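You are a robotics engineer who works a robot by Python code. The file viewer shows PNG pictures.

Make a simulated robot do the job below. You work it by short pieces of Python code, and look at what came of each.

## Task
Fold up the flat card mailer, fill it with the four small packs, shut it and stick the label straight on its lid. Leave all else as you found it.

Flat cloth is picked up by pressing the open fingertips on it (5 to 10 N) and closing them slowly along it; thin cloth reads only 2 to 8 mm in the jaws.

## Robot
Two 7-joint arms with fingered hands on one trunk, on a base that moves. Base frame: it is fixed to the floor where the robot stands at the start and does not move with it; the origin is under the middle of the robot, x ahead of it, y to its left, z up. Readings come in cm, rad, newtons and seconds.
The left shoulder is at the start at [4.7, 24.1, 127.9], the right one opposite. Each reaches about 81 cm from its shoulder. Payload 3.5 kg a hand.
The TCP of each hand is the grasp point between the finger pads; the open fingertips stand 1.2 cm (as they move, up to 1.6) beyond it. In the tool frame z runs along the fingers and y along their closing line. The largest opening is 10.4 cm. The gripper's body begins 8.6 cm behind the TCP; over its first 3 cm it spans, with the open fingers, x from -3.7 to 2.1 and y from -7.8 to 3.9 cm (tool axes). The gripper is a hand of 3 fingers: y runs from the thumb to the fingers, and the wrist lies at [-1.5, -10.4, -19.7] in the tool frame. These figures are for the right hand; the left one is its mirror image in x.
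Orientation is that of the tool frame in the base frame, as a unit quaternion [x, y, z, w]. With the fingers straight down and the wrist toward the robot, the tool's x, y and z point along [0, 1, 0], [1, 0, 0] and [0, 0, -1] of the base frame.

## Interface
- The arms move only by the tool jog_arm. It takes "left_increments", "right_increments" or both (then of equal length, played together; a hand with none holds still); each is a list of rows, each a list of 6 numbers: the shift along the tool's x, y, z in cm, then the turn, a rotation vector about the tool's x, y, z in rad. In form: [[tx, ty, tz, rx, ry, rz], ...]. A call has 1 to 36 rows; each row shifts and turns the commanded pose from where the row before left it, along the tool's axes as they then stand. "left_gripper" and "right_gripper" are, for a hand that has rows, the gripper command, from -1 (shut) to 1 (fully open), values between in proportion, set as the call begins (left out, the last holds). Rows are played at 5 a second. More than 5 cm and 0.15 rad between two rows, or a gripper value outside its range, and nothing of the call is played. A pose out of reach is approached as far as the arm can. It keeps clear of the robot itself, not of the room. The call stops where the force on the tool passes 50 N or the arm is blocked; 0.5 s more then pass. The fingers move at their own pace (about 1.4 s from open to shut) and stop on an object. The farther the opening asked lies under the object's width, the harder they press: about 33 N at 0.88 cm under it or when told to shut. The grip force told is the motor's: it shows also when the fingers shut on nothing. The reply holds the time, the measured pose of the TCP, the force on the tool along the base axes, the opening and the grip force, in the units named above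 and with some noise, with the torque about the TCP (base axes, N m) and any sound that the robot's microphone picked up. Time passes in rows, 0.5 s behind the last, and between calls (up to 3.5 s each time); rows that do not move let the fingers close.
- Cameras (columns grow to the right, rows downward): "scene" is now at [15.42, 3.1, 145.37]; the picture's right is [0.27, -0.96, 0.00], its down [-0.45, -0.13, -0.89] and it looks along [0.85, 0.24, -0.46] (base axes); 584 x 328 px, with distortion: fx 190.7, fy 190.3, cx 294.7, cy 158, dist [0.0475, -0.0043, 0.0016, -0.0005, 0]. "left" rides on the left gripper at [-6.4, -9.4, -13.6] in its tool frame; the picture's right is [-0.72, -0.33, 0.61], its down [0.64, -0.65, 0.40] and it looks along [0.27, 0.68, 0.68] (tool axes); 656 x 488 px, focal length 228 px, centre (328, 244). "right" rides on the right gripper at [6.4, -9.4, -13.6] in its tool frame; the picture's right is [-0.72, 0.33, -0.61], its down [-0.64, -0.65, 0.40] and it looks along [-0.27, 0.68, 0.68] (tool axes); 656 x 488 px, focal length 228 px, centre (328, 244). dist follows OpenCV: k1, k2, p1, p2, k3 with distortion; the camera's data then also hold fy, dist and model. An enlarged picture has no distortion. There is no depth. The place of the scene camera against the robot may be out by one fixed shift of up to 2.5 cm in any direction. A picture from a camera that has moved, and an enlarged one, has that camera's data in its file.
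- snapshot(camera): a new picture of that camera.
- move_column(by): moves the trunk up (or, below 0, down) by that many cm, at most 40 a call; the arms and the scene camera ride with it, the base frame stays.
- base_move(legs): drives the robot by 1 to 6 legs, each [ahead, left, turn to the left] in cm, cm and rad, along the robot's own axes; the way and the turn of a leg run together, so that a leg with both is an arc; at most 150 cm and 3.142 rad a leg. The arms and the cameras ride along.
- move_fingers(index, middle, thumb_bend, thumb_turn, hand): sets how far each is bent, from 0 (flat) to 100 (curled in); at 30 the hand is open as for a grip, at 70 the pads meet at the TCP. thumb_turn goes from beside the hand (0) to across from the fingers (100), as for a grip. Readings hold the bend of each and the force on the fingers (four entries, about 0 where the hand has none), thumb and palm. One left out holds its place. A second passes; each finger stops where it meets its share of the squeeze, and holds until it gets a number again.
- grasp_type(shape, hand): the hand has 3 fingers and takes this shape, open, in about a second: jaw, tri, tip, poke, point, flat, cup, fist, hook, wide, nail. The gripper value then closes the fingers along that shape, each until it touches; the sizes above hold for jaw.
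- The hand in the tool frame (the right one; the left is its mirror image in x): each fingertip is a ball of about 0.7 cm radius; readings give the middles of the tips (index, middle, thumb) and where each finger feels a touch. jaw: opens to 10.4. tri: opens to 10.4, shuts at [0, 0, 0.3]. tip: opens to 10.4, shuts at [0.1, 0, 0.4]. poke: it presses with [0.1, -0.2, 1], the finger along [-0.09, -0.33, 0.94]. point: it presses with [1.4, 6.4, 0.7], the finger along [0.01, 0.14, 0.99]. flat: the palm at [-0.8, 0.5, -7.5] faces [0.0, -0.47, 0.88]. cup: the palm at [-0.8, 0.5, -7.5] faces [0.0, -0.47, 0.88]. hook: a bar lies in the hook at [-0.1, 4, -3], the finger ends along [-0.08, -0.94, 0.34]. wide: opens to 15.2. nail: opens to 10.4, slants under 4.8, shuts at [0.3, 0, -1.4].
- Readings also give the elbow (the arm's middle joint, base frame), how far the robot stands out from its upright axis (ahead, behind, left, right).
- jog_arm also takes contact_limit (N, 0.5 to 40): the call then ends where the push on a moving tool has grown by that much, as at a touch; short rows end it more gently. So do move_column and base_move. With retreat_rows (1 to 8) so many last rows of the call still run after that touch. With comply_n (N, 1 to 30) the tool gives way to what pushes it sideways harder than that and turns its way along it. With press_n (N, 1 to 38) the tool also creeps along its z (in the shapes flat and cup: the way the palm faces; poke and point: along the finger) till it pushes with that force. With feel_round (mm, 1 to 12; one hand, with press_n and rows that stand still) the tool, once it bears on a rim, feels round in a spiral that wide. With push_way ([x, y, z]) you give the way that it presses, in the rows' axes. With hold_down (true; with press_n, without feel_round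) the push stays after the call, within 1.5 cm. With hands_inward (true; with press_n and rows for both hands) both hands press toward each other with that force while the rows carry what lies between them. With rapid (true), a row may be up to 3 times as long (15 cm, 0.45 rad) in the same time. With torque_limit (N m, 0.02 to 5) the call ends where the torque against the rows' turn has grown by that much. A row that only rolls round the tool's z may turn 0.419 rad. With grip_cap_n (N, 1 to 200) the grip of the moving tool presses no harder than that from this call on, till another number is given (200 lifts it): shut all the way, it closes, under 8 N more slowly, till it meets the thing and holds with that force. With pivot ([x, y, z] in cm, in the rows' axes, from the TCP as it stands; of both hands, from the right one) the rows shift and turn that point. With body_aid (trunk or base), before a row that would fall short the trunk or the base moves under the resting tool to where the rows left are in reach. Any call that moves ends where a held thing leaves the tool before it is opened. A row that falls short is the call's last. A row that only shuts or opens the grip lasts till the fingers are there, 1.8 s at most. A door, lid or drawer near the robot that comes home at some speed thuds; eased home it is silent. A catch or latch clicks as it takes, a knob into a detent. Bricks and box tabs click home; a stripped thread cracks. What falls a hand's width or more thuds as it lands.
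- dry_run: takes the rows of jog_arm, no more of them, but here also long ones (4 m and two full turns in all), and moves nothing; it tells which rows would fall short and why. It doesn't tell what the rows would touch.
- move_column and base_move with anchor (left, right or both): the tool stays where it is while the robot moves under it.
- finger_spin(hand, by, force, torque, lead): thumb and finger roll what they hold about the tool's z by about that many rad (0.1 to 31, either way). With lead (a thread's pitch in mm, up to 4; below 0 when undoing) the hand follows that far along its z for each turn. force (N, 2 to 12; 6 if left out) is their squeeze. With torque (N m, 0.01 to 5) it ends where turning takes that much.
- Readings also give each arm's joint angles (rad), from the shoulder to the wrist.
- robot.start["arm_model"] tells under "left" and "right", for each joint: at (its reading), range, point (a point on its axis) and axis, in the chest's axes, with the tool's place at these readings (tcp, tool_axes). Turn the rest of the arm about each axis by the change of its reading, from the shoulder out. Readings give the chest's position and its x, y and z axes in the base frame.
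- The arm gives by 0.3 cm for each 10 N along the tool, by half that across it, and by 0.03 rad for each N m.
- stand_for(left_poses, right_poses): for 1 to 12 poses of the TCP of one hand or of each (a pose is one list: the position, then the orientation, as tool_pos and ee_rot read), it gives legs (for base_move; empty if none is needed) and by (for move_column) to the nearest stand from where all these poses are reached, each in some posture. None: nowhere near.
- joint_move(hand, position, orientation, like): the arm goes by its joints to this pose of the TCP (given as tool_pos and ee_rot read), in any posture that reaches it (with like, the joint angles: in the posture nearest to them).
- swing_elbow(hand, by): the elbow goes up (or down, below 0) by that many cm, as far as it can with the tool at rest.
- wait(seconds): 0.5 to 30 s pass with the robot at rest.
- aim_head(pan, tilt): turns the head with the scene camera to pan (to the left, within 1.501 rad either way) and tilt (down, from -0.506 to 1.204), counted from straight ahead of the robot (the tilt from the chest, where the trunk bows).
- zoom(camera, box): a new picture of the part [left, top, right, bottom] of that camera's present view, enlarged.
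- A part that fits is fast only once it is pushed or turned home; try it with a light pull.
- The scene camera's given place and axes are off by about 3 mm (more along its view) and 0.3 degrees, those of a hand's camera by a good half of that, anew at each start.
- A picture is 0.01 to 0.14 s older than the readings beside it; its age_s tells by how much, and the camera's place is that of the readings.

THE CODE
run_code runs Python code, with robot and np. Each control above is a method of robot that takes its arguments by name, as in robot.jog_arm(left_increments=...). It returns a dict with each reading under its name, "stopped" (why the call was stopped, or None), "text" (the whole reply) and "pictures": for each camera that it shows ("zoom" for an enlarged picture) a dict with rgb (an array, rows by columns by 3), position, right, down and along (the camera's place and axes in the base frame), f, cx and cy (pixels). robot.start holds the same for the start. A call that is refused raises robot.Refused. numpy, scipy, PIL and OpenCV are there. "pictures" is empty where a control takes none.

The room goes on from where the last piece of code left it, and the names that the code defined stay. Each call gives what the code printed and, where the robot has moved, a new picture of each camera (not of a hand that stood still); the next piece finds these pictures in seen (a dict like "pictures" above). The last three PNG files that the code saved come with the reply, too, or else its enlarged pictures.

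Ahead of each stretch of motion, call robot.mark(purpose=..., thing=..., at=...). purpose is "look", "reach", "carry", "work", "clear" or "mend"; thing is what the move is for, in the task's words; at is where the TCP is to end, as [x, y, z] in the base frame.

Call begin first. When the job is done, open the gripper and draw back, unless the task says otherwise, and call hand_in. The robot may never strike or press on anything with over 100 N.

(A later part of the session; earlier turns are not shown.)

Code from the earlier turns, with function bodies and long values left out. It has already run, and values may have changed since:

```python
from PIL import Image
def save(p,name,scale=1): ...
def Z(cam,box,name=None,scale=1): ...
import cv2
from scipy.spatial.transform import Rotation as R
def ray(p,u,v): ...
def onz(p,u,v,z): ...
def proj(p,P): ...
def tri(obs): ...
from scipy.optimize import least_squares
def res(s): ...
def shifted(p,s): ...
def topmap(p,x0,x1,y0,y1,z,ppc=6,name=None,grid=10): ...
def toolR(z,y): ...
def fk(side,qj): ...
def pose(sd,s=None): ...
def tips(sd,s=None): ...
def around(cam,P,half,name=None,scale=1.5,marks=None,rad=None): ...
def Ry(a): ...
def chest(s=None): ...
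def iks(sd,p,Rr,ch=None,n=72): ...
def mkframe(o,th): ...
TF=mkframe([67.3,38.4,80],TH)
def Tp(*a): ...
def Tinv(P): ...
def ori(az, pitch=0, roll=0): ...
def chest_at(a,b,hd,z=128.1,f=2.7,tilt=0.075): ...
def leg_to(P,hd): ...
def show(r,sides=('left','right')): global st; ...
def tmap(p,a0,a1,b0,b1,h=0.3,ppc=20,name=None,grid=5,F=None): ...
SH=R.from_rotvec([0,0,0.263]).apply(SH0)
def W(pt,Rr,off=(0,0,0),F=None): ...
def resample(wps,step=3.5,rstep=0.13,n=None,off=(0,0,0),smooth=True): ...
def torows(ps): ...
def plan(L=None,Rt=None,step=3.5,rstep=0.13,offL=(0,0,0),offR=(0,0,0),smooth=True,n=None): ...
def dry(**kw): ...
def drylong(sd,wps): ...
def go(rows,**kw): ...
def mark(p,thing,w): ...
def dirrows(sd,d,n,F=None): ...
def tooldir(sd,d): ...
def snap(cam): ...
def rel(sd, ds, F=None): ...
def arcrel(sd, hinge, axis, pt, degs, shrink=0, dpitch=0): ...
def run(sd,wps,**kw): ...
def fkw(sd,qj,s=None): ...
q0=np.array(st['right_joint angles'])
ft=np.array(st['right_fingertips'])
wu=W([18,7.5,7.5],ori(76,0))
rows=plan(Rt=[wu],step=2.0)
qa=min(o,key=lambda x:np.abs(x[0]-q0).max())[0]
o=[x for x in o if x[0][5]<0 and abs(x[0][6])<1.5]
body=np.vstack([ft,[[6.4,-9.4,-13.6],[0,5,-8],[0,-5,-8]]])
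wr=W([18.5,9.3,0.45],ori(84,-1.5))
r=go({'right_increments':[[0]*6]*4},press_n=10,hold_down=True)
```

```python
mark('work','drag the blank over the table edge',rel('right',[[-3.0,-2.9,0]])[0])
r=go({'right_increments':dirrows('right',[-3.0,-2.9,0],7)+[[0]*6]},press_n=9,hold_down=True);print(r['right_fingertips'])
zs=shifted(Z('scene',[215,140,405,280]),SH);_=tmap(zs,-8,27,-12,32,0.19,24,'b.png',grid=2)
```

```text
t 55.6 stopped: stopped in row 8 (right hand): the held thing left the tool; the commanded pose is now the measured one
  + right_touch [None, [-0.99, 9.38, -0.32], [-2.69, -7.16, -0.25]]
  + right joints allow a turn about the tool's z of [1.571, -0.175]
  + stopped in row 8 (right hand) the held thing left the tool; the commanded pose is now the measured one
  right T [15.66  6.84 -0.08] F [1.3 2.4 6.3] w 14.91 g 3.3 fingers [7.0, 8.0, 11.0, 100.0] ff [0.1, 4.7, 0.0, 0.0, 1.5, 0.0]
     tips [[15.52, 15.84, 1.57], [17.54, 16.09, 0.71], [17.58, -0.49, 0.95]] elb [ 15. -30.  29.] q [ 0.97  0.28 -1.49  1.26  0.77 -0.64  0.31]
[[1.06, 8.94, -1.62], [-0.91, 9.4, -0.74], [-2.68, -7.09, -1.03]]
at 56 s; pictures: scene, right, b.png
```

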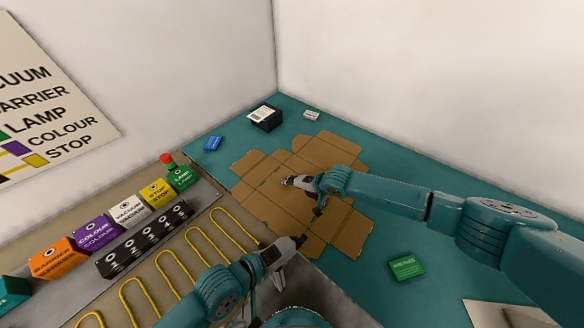

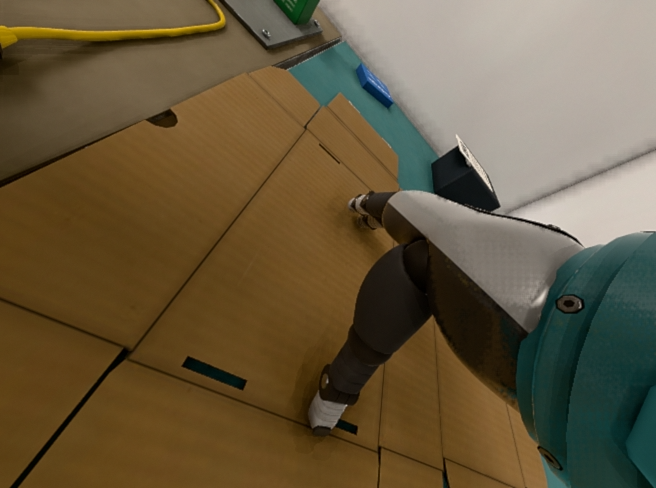

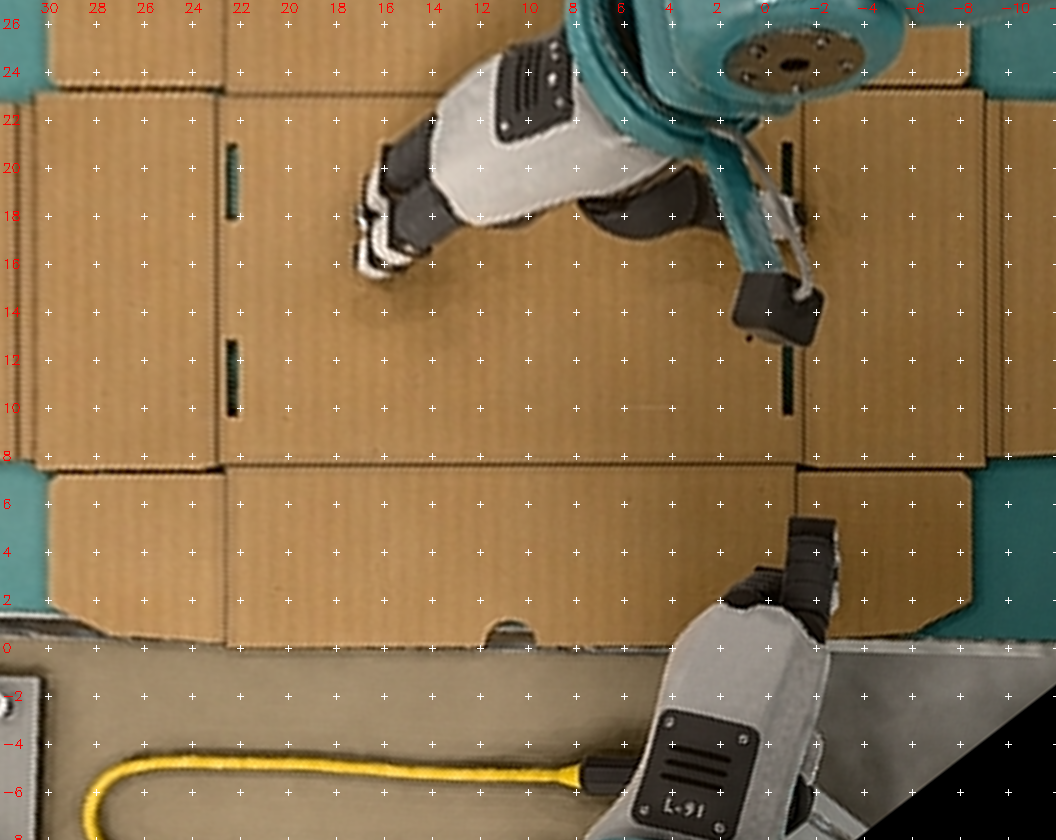

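```python
z=around('left',Tp(0.2,11,0.1),45,'a.png',1.5)
z=around('right',Tp(0.2,11,0.1),45,'b.png',1.5)
z=around('scene',Tp(0.2,14,0.1),45,'c.png',2)
```

```text
at 56 s; pictures: a.png, b.png, c.png
```

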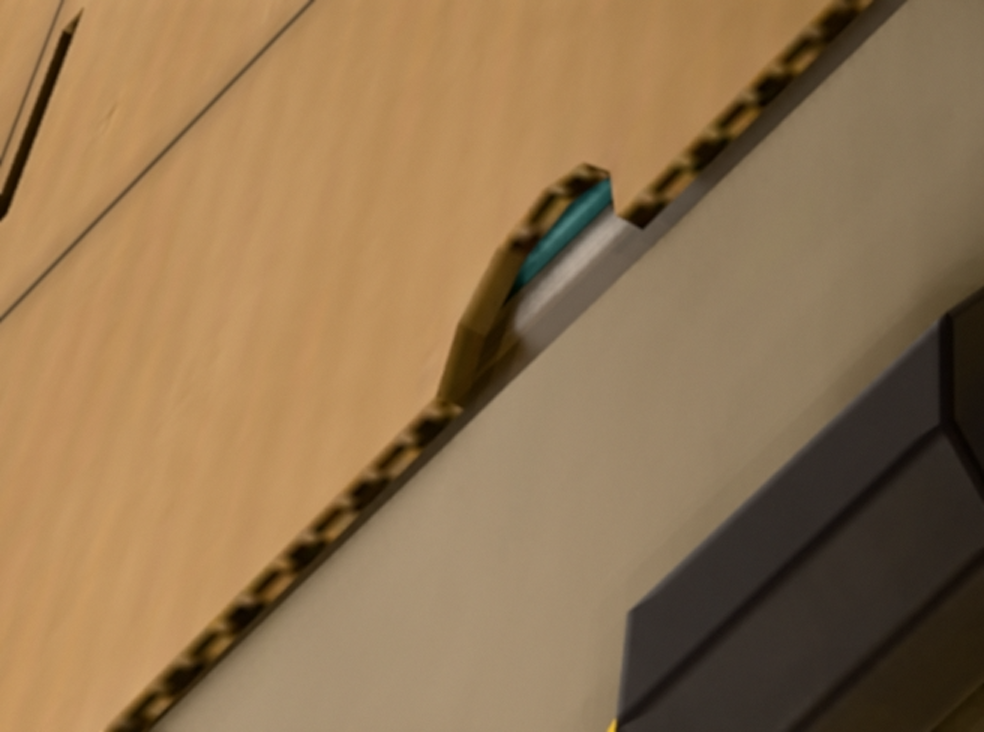

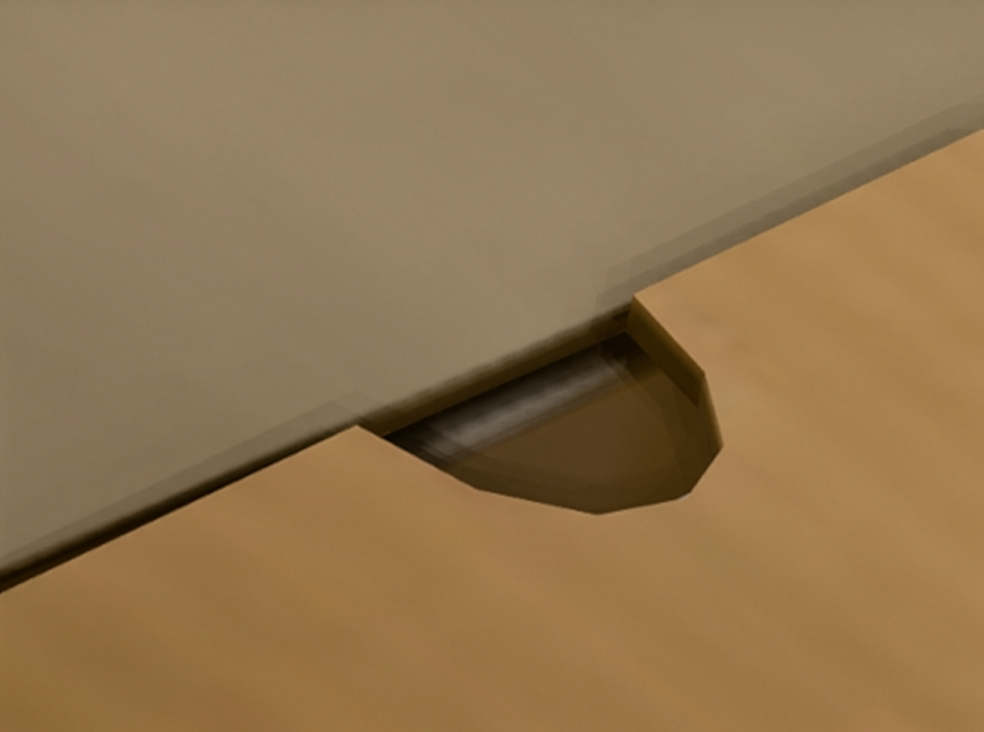

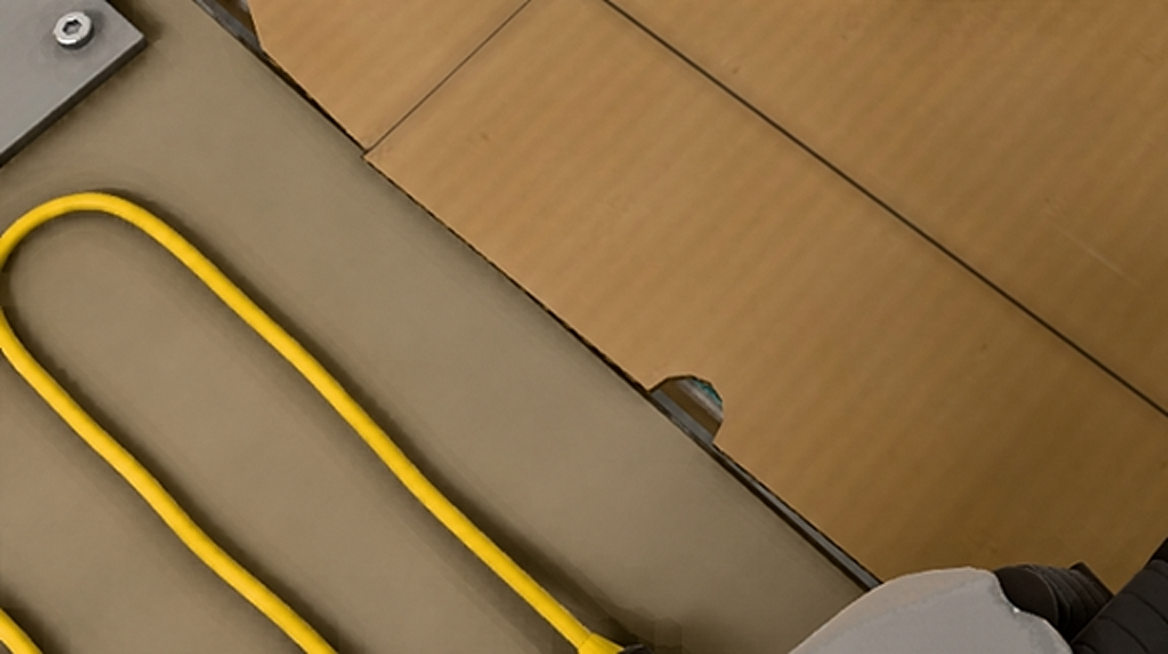

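```python
MT=np.array([-0.96,9.5,-0.9])
p,Rr=pose('right');m0=Tinv(p+Rr.apply(MT));print(m0)
w1=W(m0+[0,0,-0.05],ori(84,-7),MT)
mark('mend','drag the blank over the table edge',W(m0+[-2.5,-2.2,0],ori(84,-7),MT))
rows=plan(Rt=[w1],offR=MT,n=2)
ws=[W(m0+np.array([-2.5,-2.2,0])*t+[0,0,-0.05],ori(84,-7),MT) for t in np.linspace(0,1,8)]
rows['right_increments']+=[[0]*6]+torows(ws)
r=go(rows,press_n=7,hold_down=True);print(r['right_fingertips'])
zs=shifted(Z('scene',[215,140,405,280]),SH);_=tmap(zs,-8,27,-12,32,0.19,24,'b.png',grid=2)
```

```text
[17.59 16.19  0.87]
t 56.6 stopped: stopped in row 3 (right hand): the held thing left the tool; the commanded pose is now the measured one
  + right_touch [None, [-1.06, 9.78, -0.62], None]
  + right joints allow a turn about the tool's z of [1.571, -0.873]
  + stopped in row 3 (right hand) the held thing left the tool; the commanded pose is now the measured one
  right T [15.63  6.87  0.34] F [2.7 1.2 4.1] w 14.7 g 2.7 fingers [8.0, 6.0, 12.0, 100.0] ff [0.0, 4.4, 0.1, 0.0, 0.0, 0.0]
     tips [[15.57, 15.74, 1.28], [17.64, 16.58, 0.8], [17.38, -0.48, 1.7]] elb [ 16. -29.  30.] q [ 1.    0.25 -1.51  1.23  0.84 -0.71  0.28]
[[0.99, 8.74, -1.49], [-0.98, 9.82, -1.07], [-2.52, -7.2, -0.9]]
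at 57 s; pictures: scene, right, b.png
```

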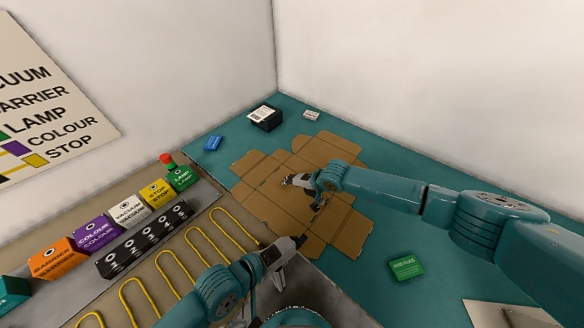

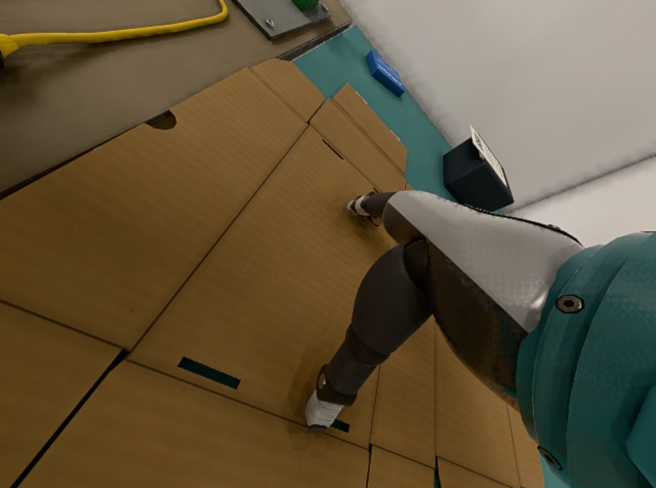

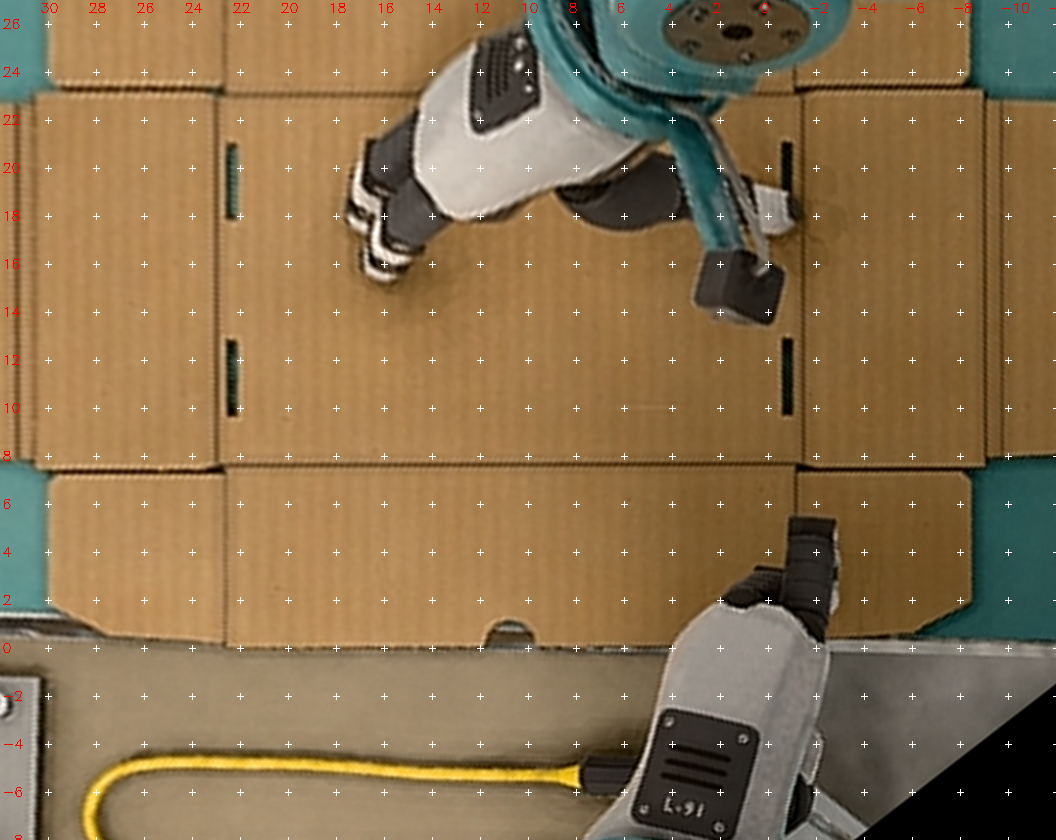

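```python
r=go({'right_increments':dirrows('right',[-2.5,-2.2,0],7)+[[0]*6]*2},press_n=6,hold_down=True);print(r['right_fingertips'])
zs=shifted(Z('scene',[215,140,405,280]),SH);_=tmap(zs,-8,27,-12,32,0.19,24,'b.png',grid=2)
```

```text
t 58.9 stopped: None
  + left_mean force [-0.11, 0.0, -0.34]
  + right_mean force [-1.19, 0.3, 5.61]
  + right_still pressing with 6
  + right_touch [None, [-1.48, 9.43, -0.45], None]
  + right joints allow a turn about the tool's z of [1.745, -1.047]
  right T [13.14  4.63  0.36] F [ 2.1 -1.3  9.1] w 14.89 g 4.5 fingers [8.0, 8.0, 15.0, 100.0] ff [0.1, 8.9, 0.0, 0.1, 0.1, 0.0]
     tips [[12.99, 13.56, 1.54], [15.44, 13.99, 0.7], [14.94, -2.72, 1.62]] elb [ 16. -32.  29.] q [ 0.95  0.32 -1.5   1.4   0.71 -0.75  0.4 ]
[[1.01, 8.8, -1.61], [-1.38, 9.51, -0.79], [-2.52, -7.2, -0.9]]
at 59 s; pictures: scene, right, b.png
```

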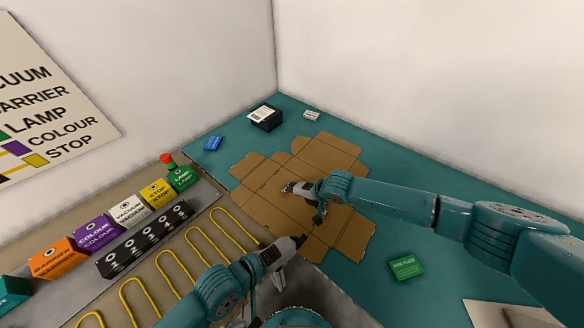

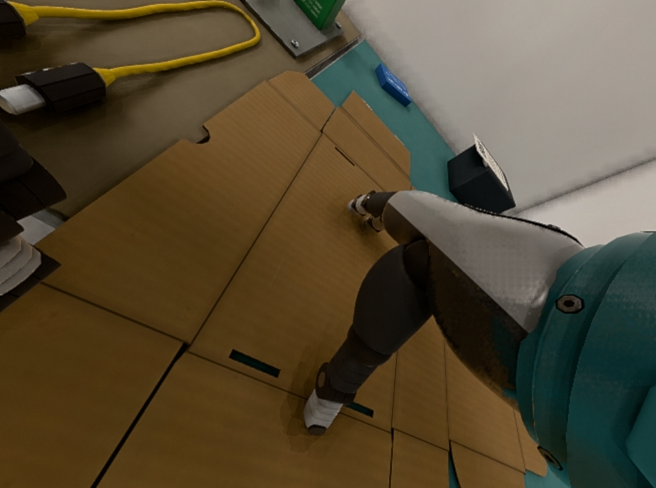

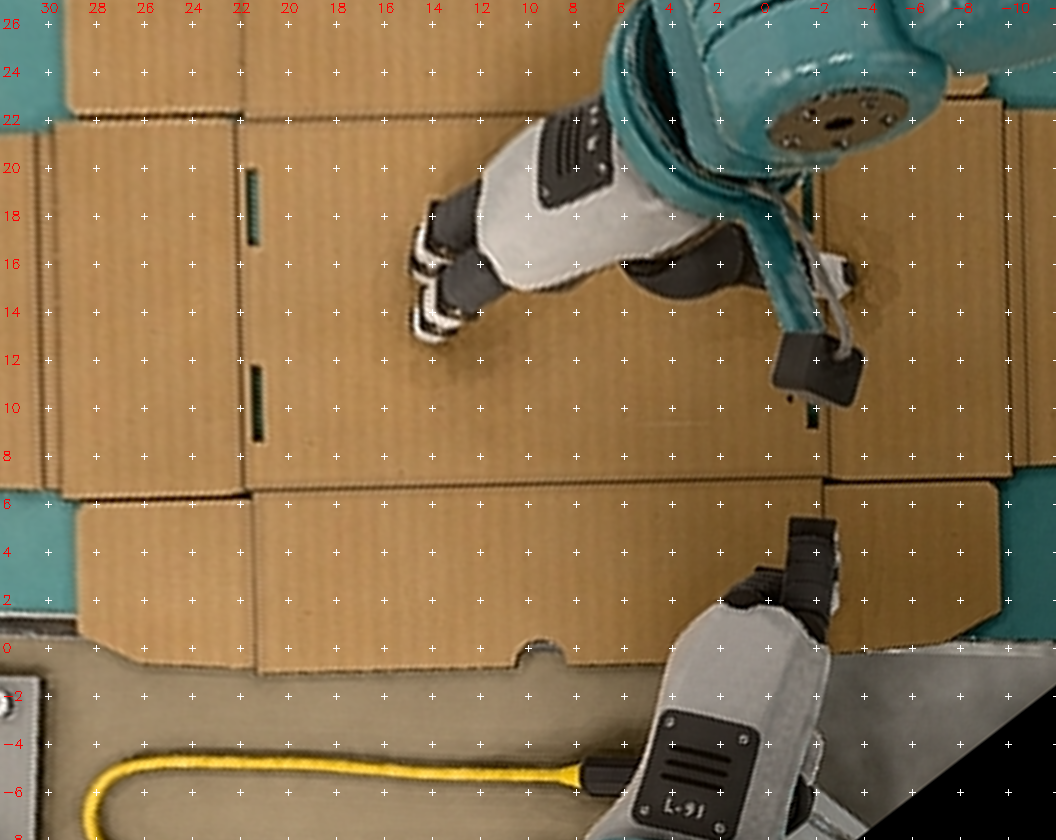

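```python
NT=np.array([-0.1,-3.0,-1.5])
wr=W([17.5,9,1.9],ori(88,-1))
mark('reach','base of the mailer (right), underside of the front wall (left)',wr)
p,Rr=pose('right')
r=go(plan(Rt=[(p+[0,0,1.5],Rr),W([15,6.5,3.4],ori(86,-3))],L=[W([-3.2,-1.5,1.0],ori(-4,25),NT)],offL=NT,step=1.6))
rows=plan(Rt=[W([17,8.5,2.8],ori(88,-1)),wr],L=[W([-2.0,-1.5,-0.85],ori(0,26),NT)],offL=NT,step=0.9);dry(**rows)
r=go(rows,right_gripper=1.0)
r=go({'right_increments':[[0]*6]*5},press_n=22,hold_down=True)
z=around('left',tips('left')[2],70,'a.png',1.5)
_=tmap(snap('right'),-4,24,-8,26,0.19,28,'b.png',grid=2)
```

```text
t 60.6 stopped: None
  + left joints allow a turn about the tool's z of [5.061, -0.175]
  + right joints allow a turn about the tool's z of [1.92, -1.047]
  left T [ 0.09 -1.7   0.88] F [-0.   0.4  0.6] w 4.31 g 0.1 nail [62.0, 93.0, 41.0, 100.0] ff [0.0, 0.0, 0.0, 0.0, 0.0, 0.1]
     tips [[2.15, -1.88, 3.36], [-2.11, -0.64, 4.91], [-3.21, -1.52, 0.96]] elb [-45.  -0.  20.] q [-0.33  0.23 -0.52  1.95  0.25 -0.43 -0.3 ]
  right T [15.01  6.33  2.92] F [ 0.2 -0.2 -0.1] w 14.89 g 0.1 fingers [8.0, 8.0, 15.0, 100.0] ff [0.1, 0.0, 0.1, 0.1, 0.0, 0.1]
     tips [[14.71, 15.28, 3.87], [16.9, 15.76, 3.16], [16.96, -0.96, 4.34]] elb [ 17. -30.  31.] q [ 1.03  0.29 -1.48  1.33  0.87 -0.79  0.27]
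DRY: every row is in reach
left fingertips at the last pose, as now bent (base frame): [[70.0, 35.8, 81.7], [66.2, 38.2, 83.2], [65.0, 37.6, 79.2]]
right fingertips at the last pose, as now bent (base frame): [[89.0, 49.6, 83.3], [91.2, 49.5, 82.7], [86.5, 33.5, 82.9]]
t 62.0 stopped: None
  + left joints allow a turn about the tool's z of [5.061, -0.175]
  + right joints allow a turn about the tool's z of [1.745, -0.698]
  left T [ 1.58 -1.39 -0.81] F [-0.2 -0.7  0.6] w 4.31 g 0.0 nail [62.0, 93.0, 41.0, 100.0] ff [0.0, 0.0, 0.1, 0.1, 0.0, 0.1]
     tips [[3.58, -1.41, 1.72], [-0.8, -0.49, 3.15], [-1.72, -1.46, -0.82]] elb [-44.  -3.  19.] q [-0.33  0.14 -0.48  1.84  0.21 -0.33 -0.3 ]
  right T [17.53  8.92  1.75] F [ 0.2 -0.9  0.2] w 9.45 g 0.0 jaw [32.0, 30.0, 36.0, 98.0] ff [0.1, 0.0, 0.0, 0.0, 0.0, 0.1]
     tips [[17.18, 14.64, 1.31], [18.76, 14.71, 1.2], [17.4, 3.0, 1.75]] elb [ 16. -27.  31.] q [ 1.04  0.21 -1.47  1.11  1.02 -0.66  0.03]
t 63.8 stopped: None
  + left_mean force [-0.2, -0.07, -0.19]
  + right_mean force [-1.68, -3.59, 14.26]
  + right_still pressing with 22
  + right_touch [None, [-0.84, 5.84, 1.11], [0.02, -6.1, 0.76]]
  + right joints allow a turn about the tool's z of [1.571, 0.0]
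  right T [17.59  9.45  1.19] F [-0.  -8.  22.1] w 9.24 g 0.1 jaw [32.0, 33.0, 35.0, 97.0] ff [0.0, 21.1, 0.0, 0.0, 1.2, 0.0]
     tips [[17.24, 15.19, 1.01], [18.79, 15.07, 1.05], [17.35, 3.46, 0.97]] elb [ 15. -27.  30.] q [ 1.01  0.2  -1.46  1.09  1.01 -0.6   0.01]
at 66 s; pictures: scene, right, left, a.png, b.png
```

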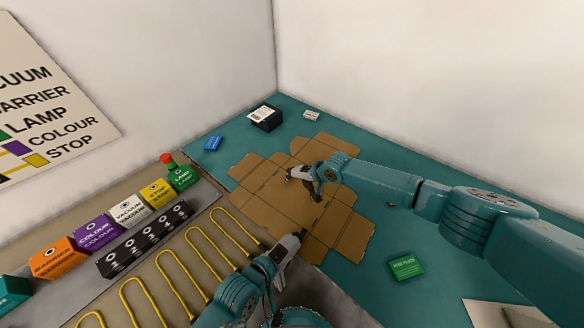

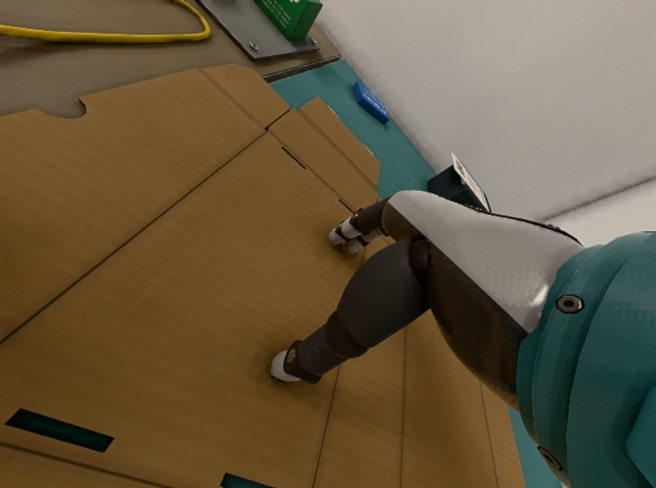

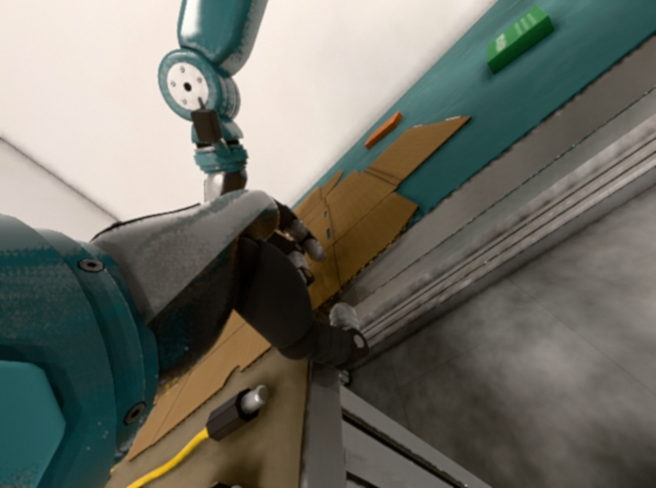

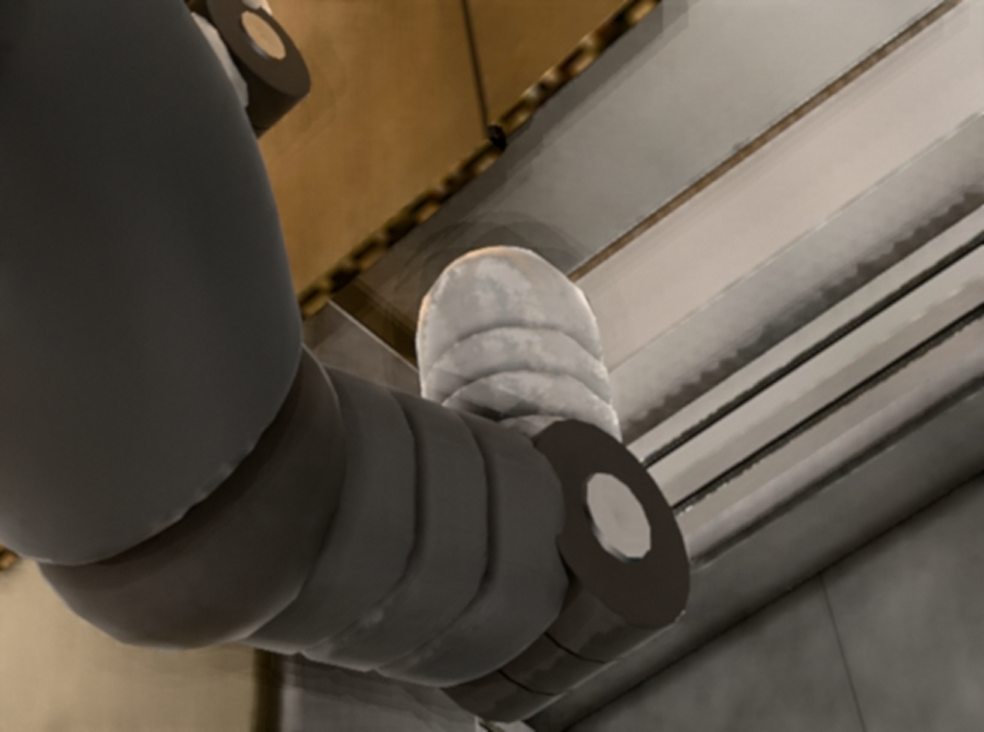

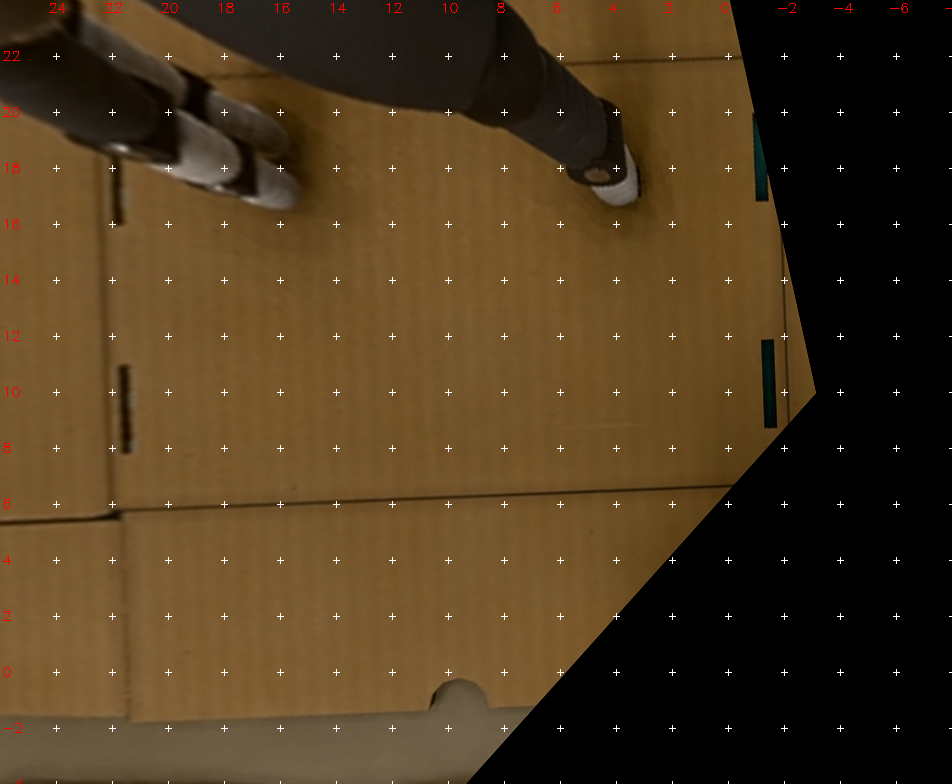

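```python
def setB(a,b,yaw):
    global BF
    BF=(Tp(a,b,0),TF[1]*R.from_euler('z',yaw,degrees=True))
def Bp(*a): return BF[0]+BF[1].apply(np.array(a if len(a)==3 else a[0],float))
def Binv(P): return BF[1].inv().apply(np.array(P,float)-BF[0])
setB(13.9,10.15,2.3)
def fw(th,rho,v,pitch,az=0,o=0.8):
    t=np.radians(th)
    return W([-7.7-rho*np.cos(t)-o*np.sin(t),v,0.1+rho*np.sin(t)-o*np.cos(t)],ori(az,pitch),NT,BF)
print(Binv(tips('left')[2]))
wps=[W([-1.3,-1.45,-1.0],ori(0,26),NT),W([-0.45,-1.45,-0.95],ori(0,26),NT),W([-0.35,-1.45,-0.4],ori(0,26),NT),W([-0.3,-1.45,0.3],ori(0,26),NT),
     fw(15,6.6,-11.05,27,-2),fw(21,6.2,-10.7,28,-2),fw(27,6.0,-9.3,29,-2),fw(33,6.0,-7,31,-1),fw(39,6.0,-4.5,33),fw(45,6.0,-2,35),fw(51,6.0,0.5,37)]
mark('work','fold up the front wall',wps[-1])
r=run('left',wps+wps[-1:]*2);print(r['left_fingertips'])
z=around('scene',Bp(-4,0,3),90,'a.png',2)
```

```text
[-16.32 -11.07  -0.82]
t 70.4 stopped: None
  + left_mean force [-3.63, -2.18, -5.16]
  + left_touch [None, None, [-0.12, -2.42, -1.78]]
  + right_mean force [4.28, 4.29, 23.91]
  + right_still pressing with 22
  + right_touch [[0.68, 5.73, 0.84], [-0.72, 6.22, 1.11], [0.29, -6.41, 0.79]]
  + left joints allow a turn about the tool's z of [4.887, -0.349]
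  left T [ 4.97 10.32  4.68] F [-3.4 -3.6 -5.7] w 4.32 g 0.0 nail [62.0, 93.0, 42.0, 100.0] ff [0.0, 0.1, 0.1, 0.0, 6.0, 0.0]
     tips [[6.47, 10.35, 7.54], [1.86, 11.05, 8.15], [1.77, 10.12, 4.09]] elb [-42.   8.  20.] q [-0.12  0.4  -0.46  1.83  0.45 -0.19 -0.2 ]
[[-0.04, 2.92, -1.38], [0.89, -0.37, -4.61], [-0.05, -2.92, -1.45]]
at 72 s; pictures: scene, right, left, a.png
```

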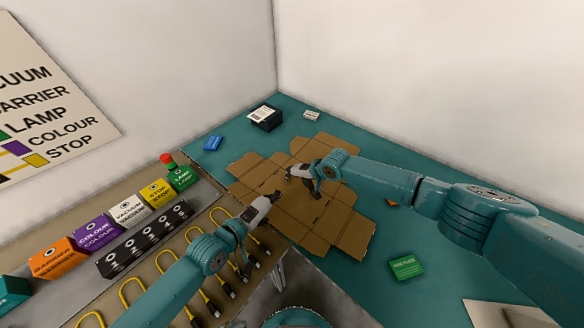

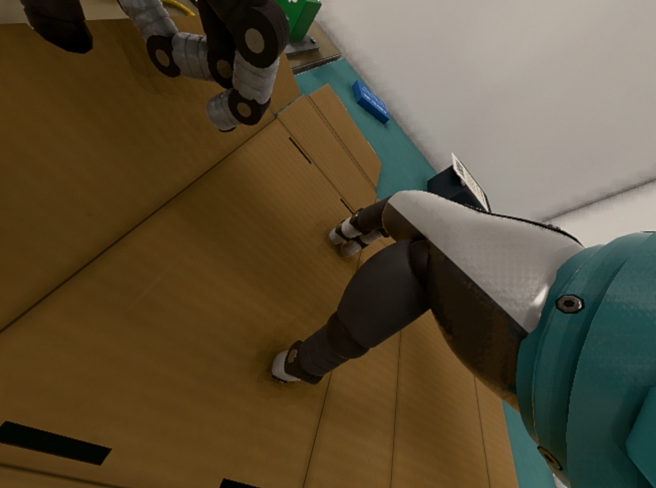

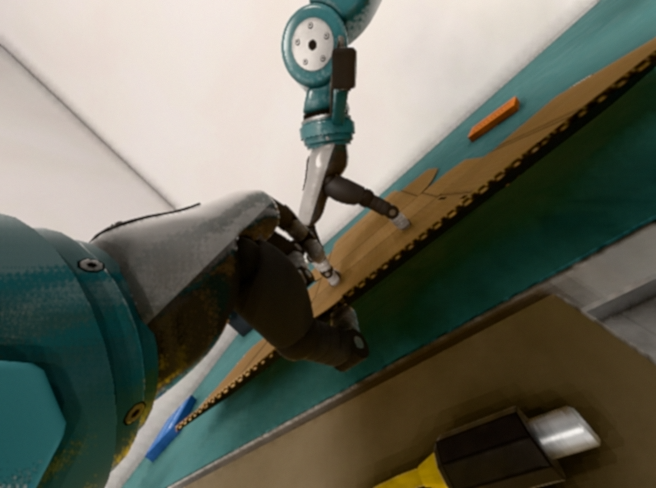

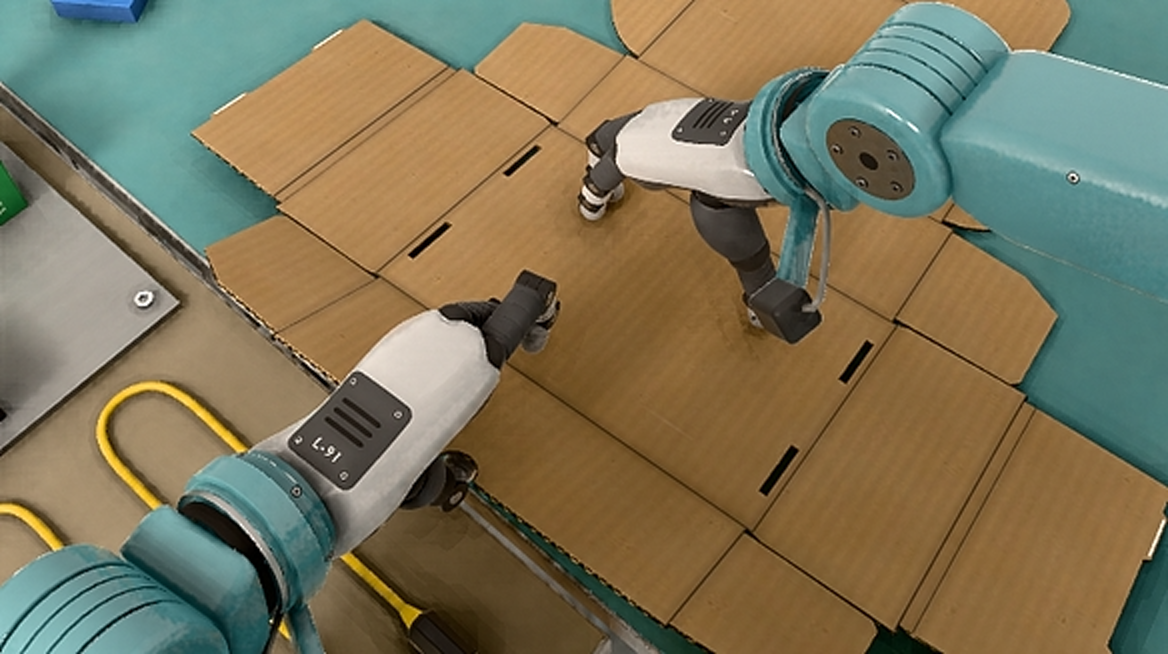

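```python
HD,HW,HH=7.72,12.2,7.58
def hinge(p,ax,deg):
    M=np.eye(4);Rm=R.from_rotvec(np.array(ax,float)*np.radians(deg)).as_matrix();M[:3,:3]=Rm;M[:3,3]=np.array(p,float)-Rm@np.array(p,float);return M
def model(g):
    G=lambda k:g.get(k,0.0);out={}
    def add(n,M,pts): out[n]=(M@np.array([[x,y,0,1] for x,y in pts]).T).T[:,:3]
    M0=np.eye(4);M0[:3,:3]=R.from_euler('ZYX',[G('yaw'),G('tp'),G('tr')],degrees=True).as_matrix();M0[:3,3]=[G('a'),G('b'),0.12+G('h')]
    add('base',M0,[(-HD,-HW),(HD,-HW),(HD,HW),(-HD,HW)])
    for nm,s in (('F',-1),('B',1)):
        Mw=M0@hinge([s*HD,0,0],[0,-s,0],G(nm));e=HD+HH
        add(nm,Mw,[(s*HD,-11.85),(s*e,-11.85),(s*e,11.85),(s*HD,11.85)])
        for sn,t in (('R',-1),('L',1)):
            Me=Mw@hinge([0,t*11.85,0],[t,0,0],G(nm+sn))
            add(nm+sn,Me,[(s*(HD+.25),t*11.85),(s*(HD+.25),t*18.8),(s*(HD+.7),t*19.15),(s*(e-1.7),t*19.15),(s*(e-.5),t*16.7),(s*(e-.25),t*11.85)])
        if nm=='B':
            Ml=Mw@hinge([e,0,0],[0,-1,0],G('lid'));f=e+14.85
            add('lid',Ml,[(e,-11.45),(f,-11.45),(f,11.45),(e,11.45)])
            add('tuck',Ml@hinge([f,0,0],[0,-1,0],G('tuck')),[(f,-10.95),(f+5.2,-10.8),(f+6.4,-10.3),(f+6.9,-9.1),(f+6.9,9.1),(f+6.4,10.3),(f+5.2,10.8),(f,10.95)])
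            for sn,t in (('R',-1),('L',1)):
                add('D'+sn,Ml@hinge([0,t*11.45,0],[t,0,0],G('D'+sn)),[(e+.1,t*11.45),(e+.5,t*13),(e+1.6,t*14.7),(e+3.6,t*16.5),(e+6.3,t*18.05),(f-3.1,t*18.05),(f-.6,t*11.45)])
    for sn,t in (('R',-1),('L',1)):
        Mo=M0@hinge([0,t*HW,0],[t,0,0],G('O'+sn));add('O'+sn,Mo,[(-7.85,t*HW),(-7.85,t*19.8),(7.85,t*19.8),(7.85,t*HW)])
        Ms=Mo@hinge([0,t*19.8,0],[t,0,0],G('S'+sn));add('S'+sn,Ms,[(-7.4,t*19.8),(-7.4,t*20.5),(7.4,t*20.5),(7.4,t*19.8)])
        Mi=Ms@hinge([0,t*20.5,0],[t,0,0],G('I'+sn));add('I'+sn,Mi,[(-7.4,t*20.5),(-7.15,t*27.85),(7.15,t*27.85),(7.4,t*20.5)])
    return out
def overlay(p,g,name,scale=2,only=None):
    im=cv2.resize(np.asarray(p['rgb']).astype('uint8'),None,fx=scale,fy=scale,interpolation=cv2.INTER_CUBIC)
    for k,P in model(g).items():
        if only and k not in only: continue
        Pw=TF[0]+TF[1].apply(P)
        for i in range(len(P)):
            seg=np.linspace(Pw[i],Pw[(i+1)%len(P)],12);ok=(seg-p['position'])@p['along']>2
            if ok.sum()>1:
                uv=(proj(p,seg[ok])+.5)*scale-.5
                if np.abs(uv).max()<2e4: cv2.polylines(im,[np.round(uv*8).astype('int32')],False,(255,0,255),1,cv2.LINE_AA,3)
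    Image.fromarray(im).save(name)
def fit(g,keys,obs,prior=0.02):
    # obs: (picture, scale, panel, vertex index, u, v)
    x0=np.array([g.get(k,0.) for k in keys])
    def f(x):
        m=model({**g,**dict(zip(keys,x))});o=[]
        for p,s,n,i,u,v in obs:
            oo,d=ray(p,(u+.5)/s-.5,(v+.5)/s-.5);o+=list((np.eye(3)-np.outer(d,d))@(Tp(m[n][i])-oo))
        return np.r_[o,prior*(x-x0)*0.1]
    s=least_squares(f,x0);e=np.linalg.norm(s.fun[:3*len(obs)].reshape(-1,3),axis=1)
    g2={**g,**{k:round(float(v),2) for k,v in zip(keys,s.x)}};print({k:g2[k] for k in keys},'err',e);return g2
G=dict(a=13.9,b=10.15,yaw=2.3)
obs=[(z,2,'base',0,753,533),(z,2,'base',1,897,320),(z,2,'base',2,553,123),(z,2,'base',3,378,275),(z,2,'F',1,669,624),(z,2,'F',2,276,333),(z,2,'OL',1,277,206),(z,2,'OL',2,460,68),(z,2,'OR',1,898,630),(z,2,'OR',2,1027,395)]
G=fit(G,['a','b','yaw','h','tp','tr','F'],obs)
overlay(z,G,'a.png')
```

```text
{'a': 14.22, 'b': 9.76, 'yaw': 2.44, 'h': 1.26, 'tp': 8.46, 'tr': 0.3, 'F': 19.18} err [0.12 0.14 0.12 0.12 0.03 0.04 0.11 0.06 0.09 0.02]
at 72 s; pictures: a.png
```

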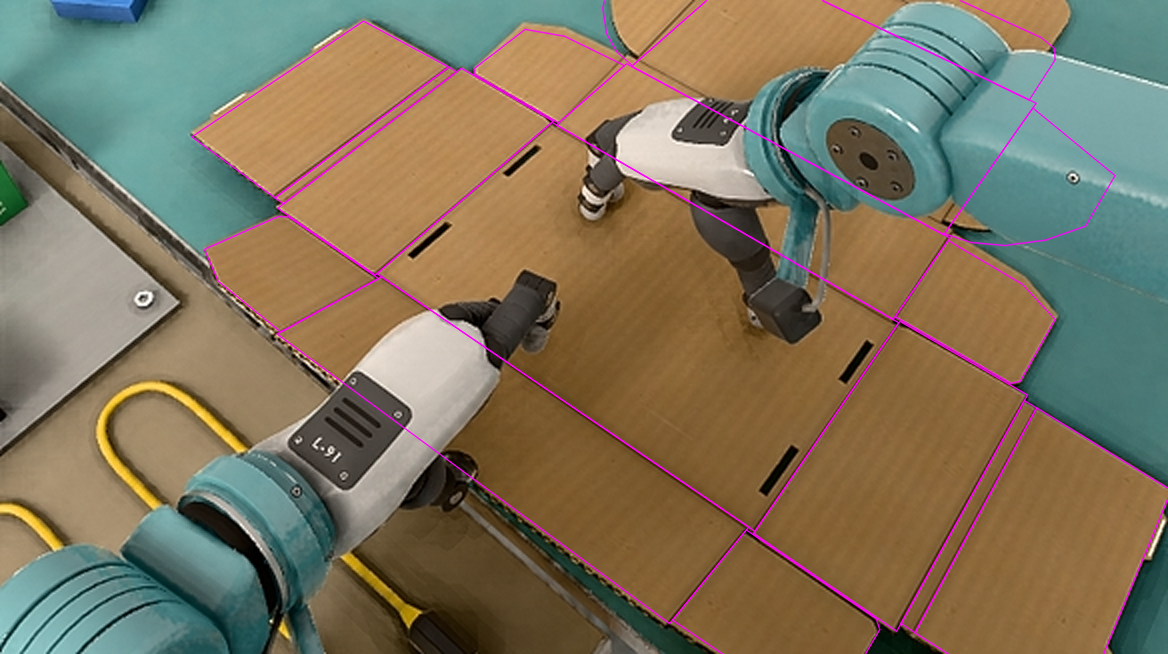

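```python
mark('work','hold the mailer base down',pose('right'))
r=go({'right_increments':[[0]*6]*5},press_n=30,hold_down=True);show(r,['left'])
setB(14.1,9.9,2.4)
wps=[fw(58,6.1,2.5,39),fw(66,6.2,4.5,41),fw(74,6.2,6,43),fw(82,6.2,7,45),fw(90,6.2,7.3,47)]
mark('work','fold up the front wall',wps[-1])
r=run('left',wps+wps[-1:]*2);print(r['left_fingertips']);show(r,['right'])
z=around('scene',Bp(-4,0,3),90);overlay(z,dict(a=14.1,b=9.9,yaw=2.4,F=88),'a.png')
```

```text
t 74.1 stopped: None
  + left_mean force [-2.32, -1.94, -6.14]
  + left_touch [None, None, [-0.11, -2.51, -1.73]]
  + right_mean force [3.75, 1.81, 28.41]
  + right_still pressing with 30
  + right_touch [None, [-0.67, 6.1, 1.16], [0.37, -6.43, 0.79]]
  + right joints allow a turn about the tool's z of [1.571, 0.0]
  right T [17.69  9.67  1.84] F [ 1.6  2.2 30.5] w 9.07 g 0.0 jaw [32.0, 31.0, 38.0, 97.0] ff [0.0, 16.2, 0.1, 0.1, 13.7, 0.0]
     tips [[17.28, 15.43, 1.71], [18.92, 15.43, 1.48], [17.52, 3.88, 1.73]] elb [ 15. -27.  31.] q [ 1.03  0.19 -1.46  1.07  1.03 -0.63 -0.  ]
t 74.1 stopped: None
  + left_mean force [-2.32, -1.94, -6.14]
  + left_touch [None, None, [-0.11, -2.51, -1.73]]
  + right_mean force [3.75, 1.81, 28.41]
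  + right_still pressing with 30
  + right_touch [None, [-0.67, 6.1, 1.16], [0.37, -6.43, 0.79]]
  + right joints allow a turn about the tool's z of [1.571, 0.0]
  left T [ 4.98 10.34  4.65] F [-0.9 -3.3 -6.7] w 4.32 g 0.0 nail [62.0, 93.0, 41.0, 100.0] ff [0.0, 0.0, 0.1, 0.0, 6.3, 0.1]
     tips [[6.49, 10.36, 7.5], [1.89, 11.06, 8.13], [1.69, 10.13, 4.07]] elb [-43.   8.  20.] q [-0.11  0.4  -0.46  1.83  0.46 -0.19 -0.2 ]
t 76.4 stopped: None
  + left_mean force [-3.57, -0.06, -0.76]
  + left_touch [None, None, [0.3, -2.43, -0.71]]
  + right_mean force [1.09, -1.82, 27.93]
  + right_still pressing with 30
  + right_touch [None, [-0.85, 6.1, 1.19], [0.56, -6.28, 0.84]]
  + left joints allow a turn about the tool's z of [4.712, -0.524]
  left T [ 8.37 17.09  7.87] F [-2.5 -2.2 -1.2] w 4.32 g 0.1 nail [62.0, 93.0, 41.0, 100.0] ff [0.0, 0.0, 0.0, 0.0, 4.4, 0.0]
     tips [[9.36, 17.1, 10.95], [4.71, 17.81, 10.74], [5.31, 16.94, 6.81]] elb [-39.  16.  22.] q [ 0.14  0.59 -0.63  1.65  0.61  0.11 -0.09]
[[-0.04, 2.92, -1.38], [0.89, -0.37, -4.61], [-0.01, -2.87, -1.52]]
t 76.4 stopped: None
  + left_mean force [-3.57, -0.06, -0.76]
  + left_touch [None, None, [0.3, -2.43, -0.71]]
  + right_mean force [1.09, -1.82, 27.93]
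  + right_still pressing with 30
  + right_touch [None, [-0.85, 6.1, 1.19], [0.56, -6.28, 0.84]]
  + left joints allow a turn about the tool's z of [4.712, -0.524]
  right T [17.74  9.67  1.28] F [ 1.1 -2.  27.4] w 9.15 g 0.1 jaw [32.0, 30.0, 38.0, 97.0] ff [0.0, 22.0, 0.1, 0.0, 6.4, 0.1]
     tips [[17.34, 15.43, 1.24], [19.03, 15.54, 0.98], [17.47, 4.04, 1.01]] elb [ 15. -27.  30.] q [ 1.02  0.19 -1.46  1.06  1.02 -0.6  -0.01]
at 78 s; pictures: scene, right, left, a.png
```

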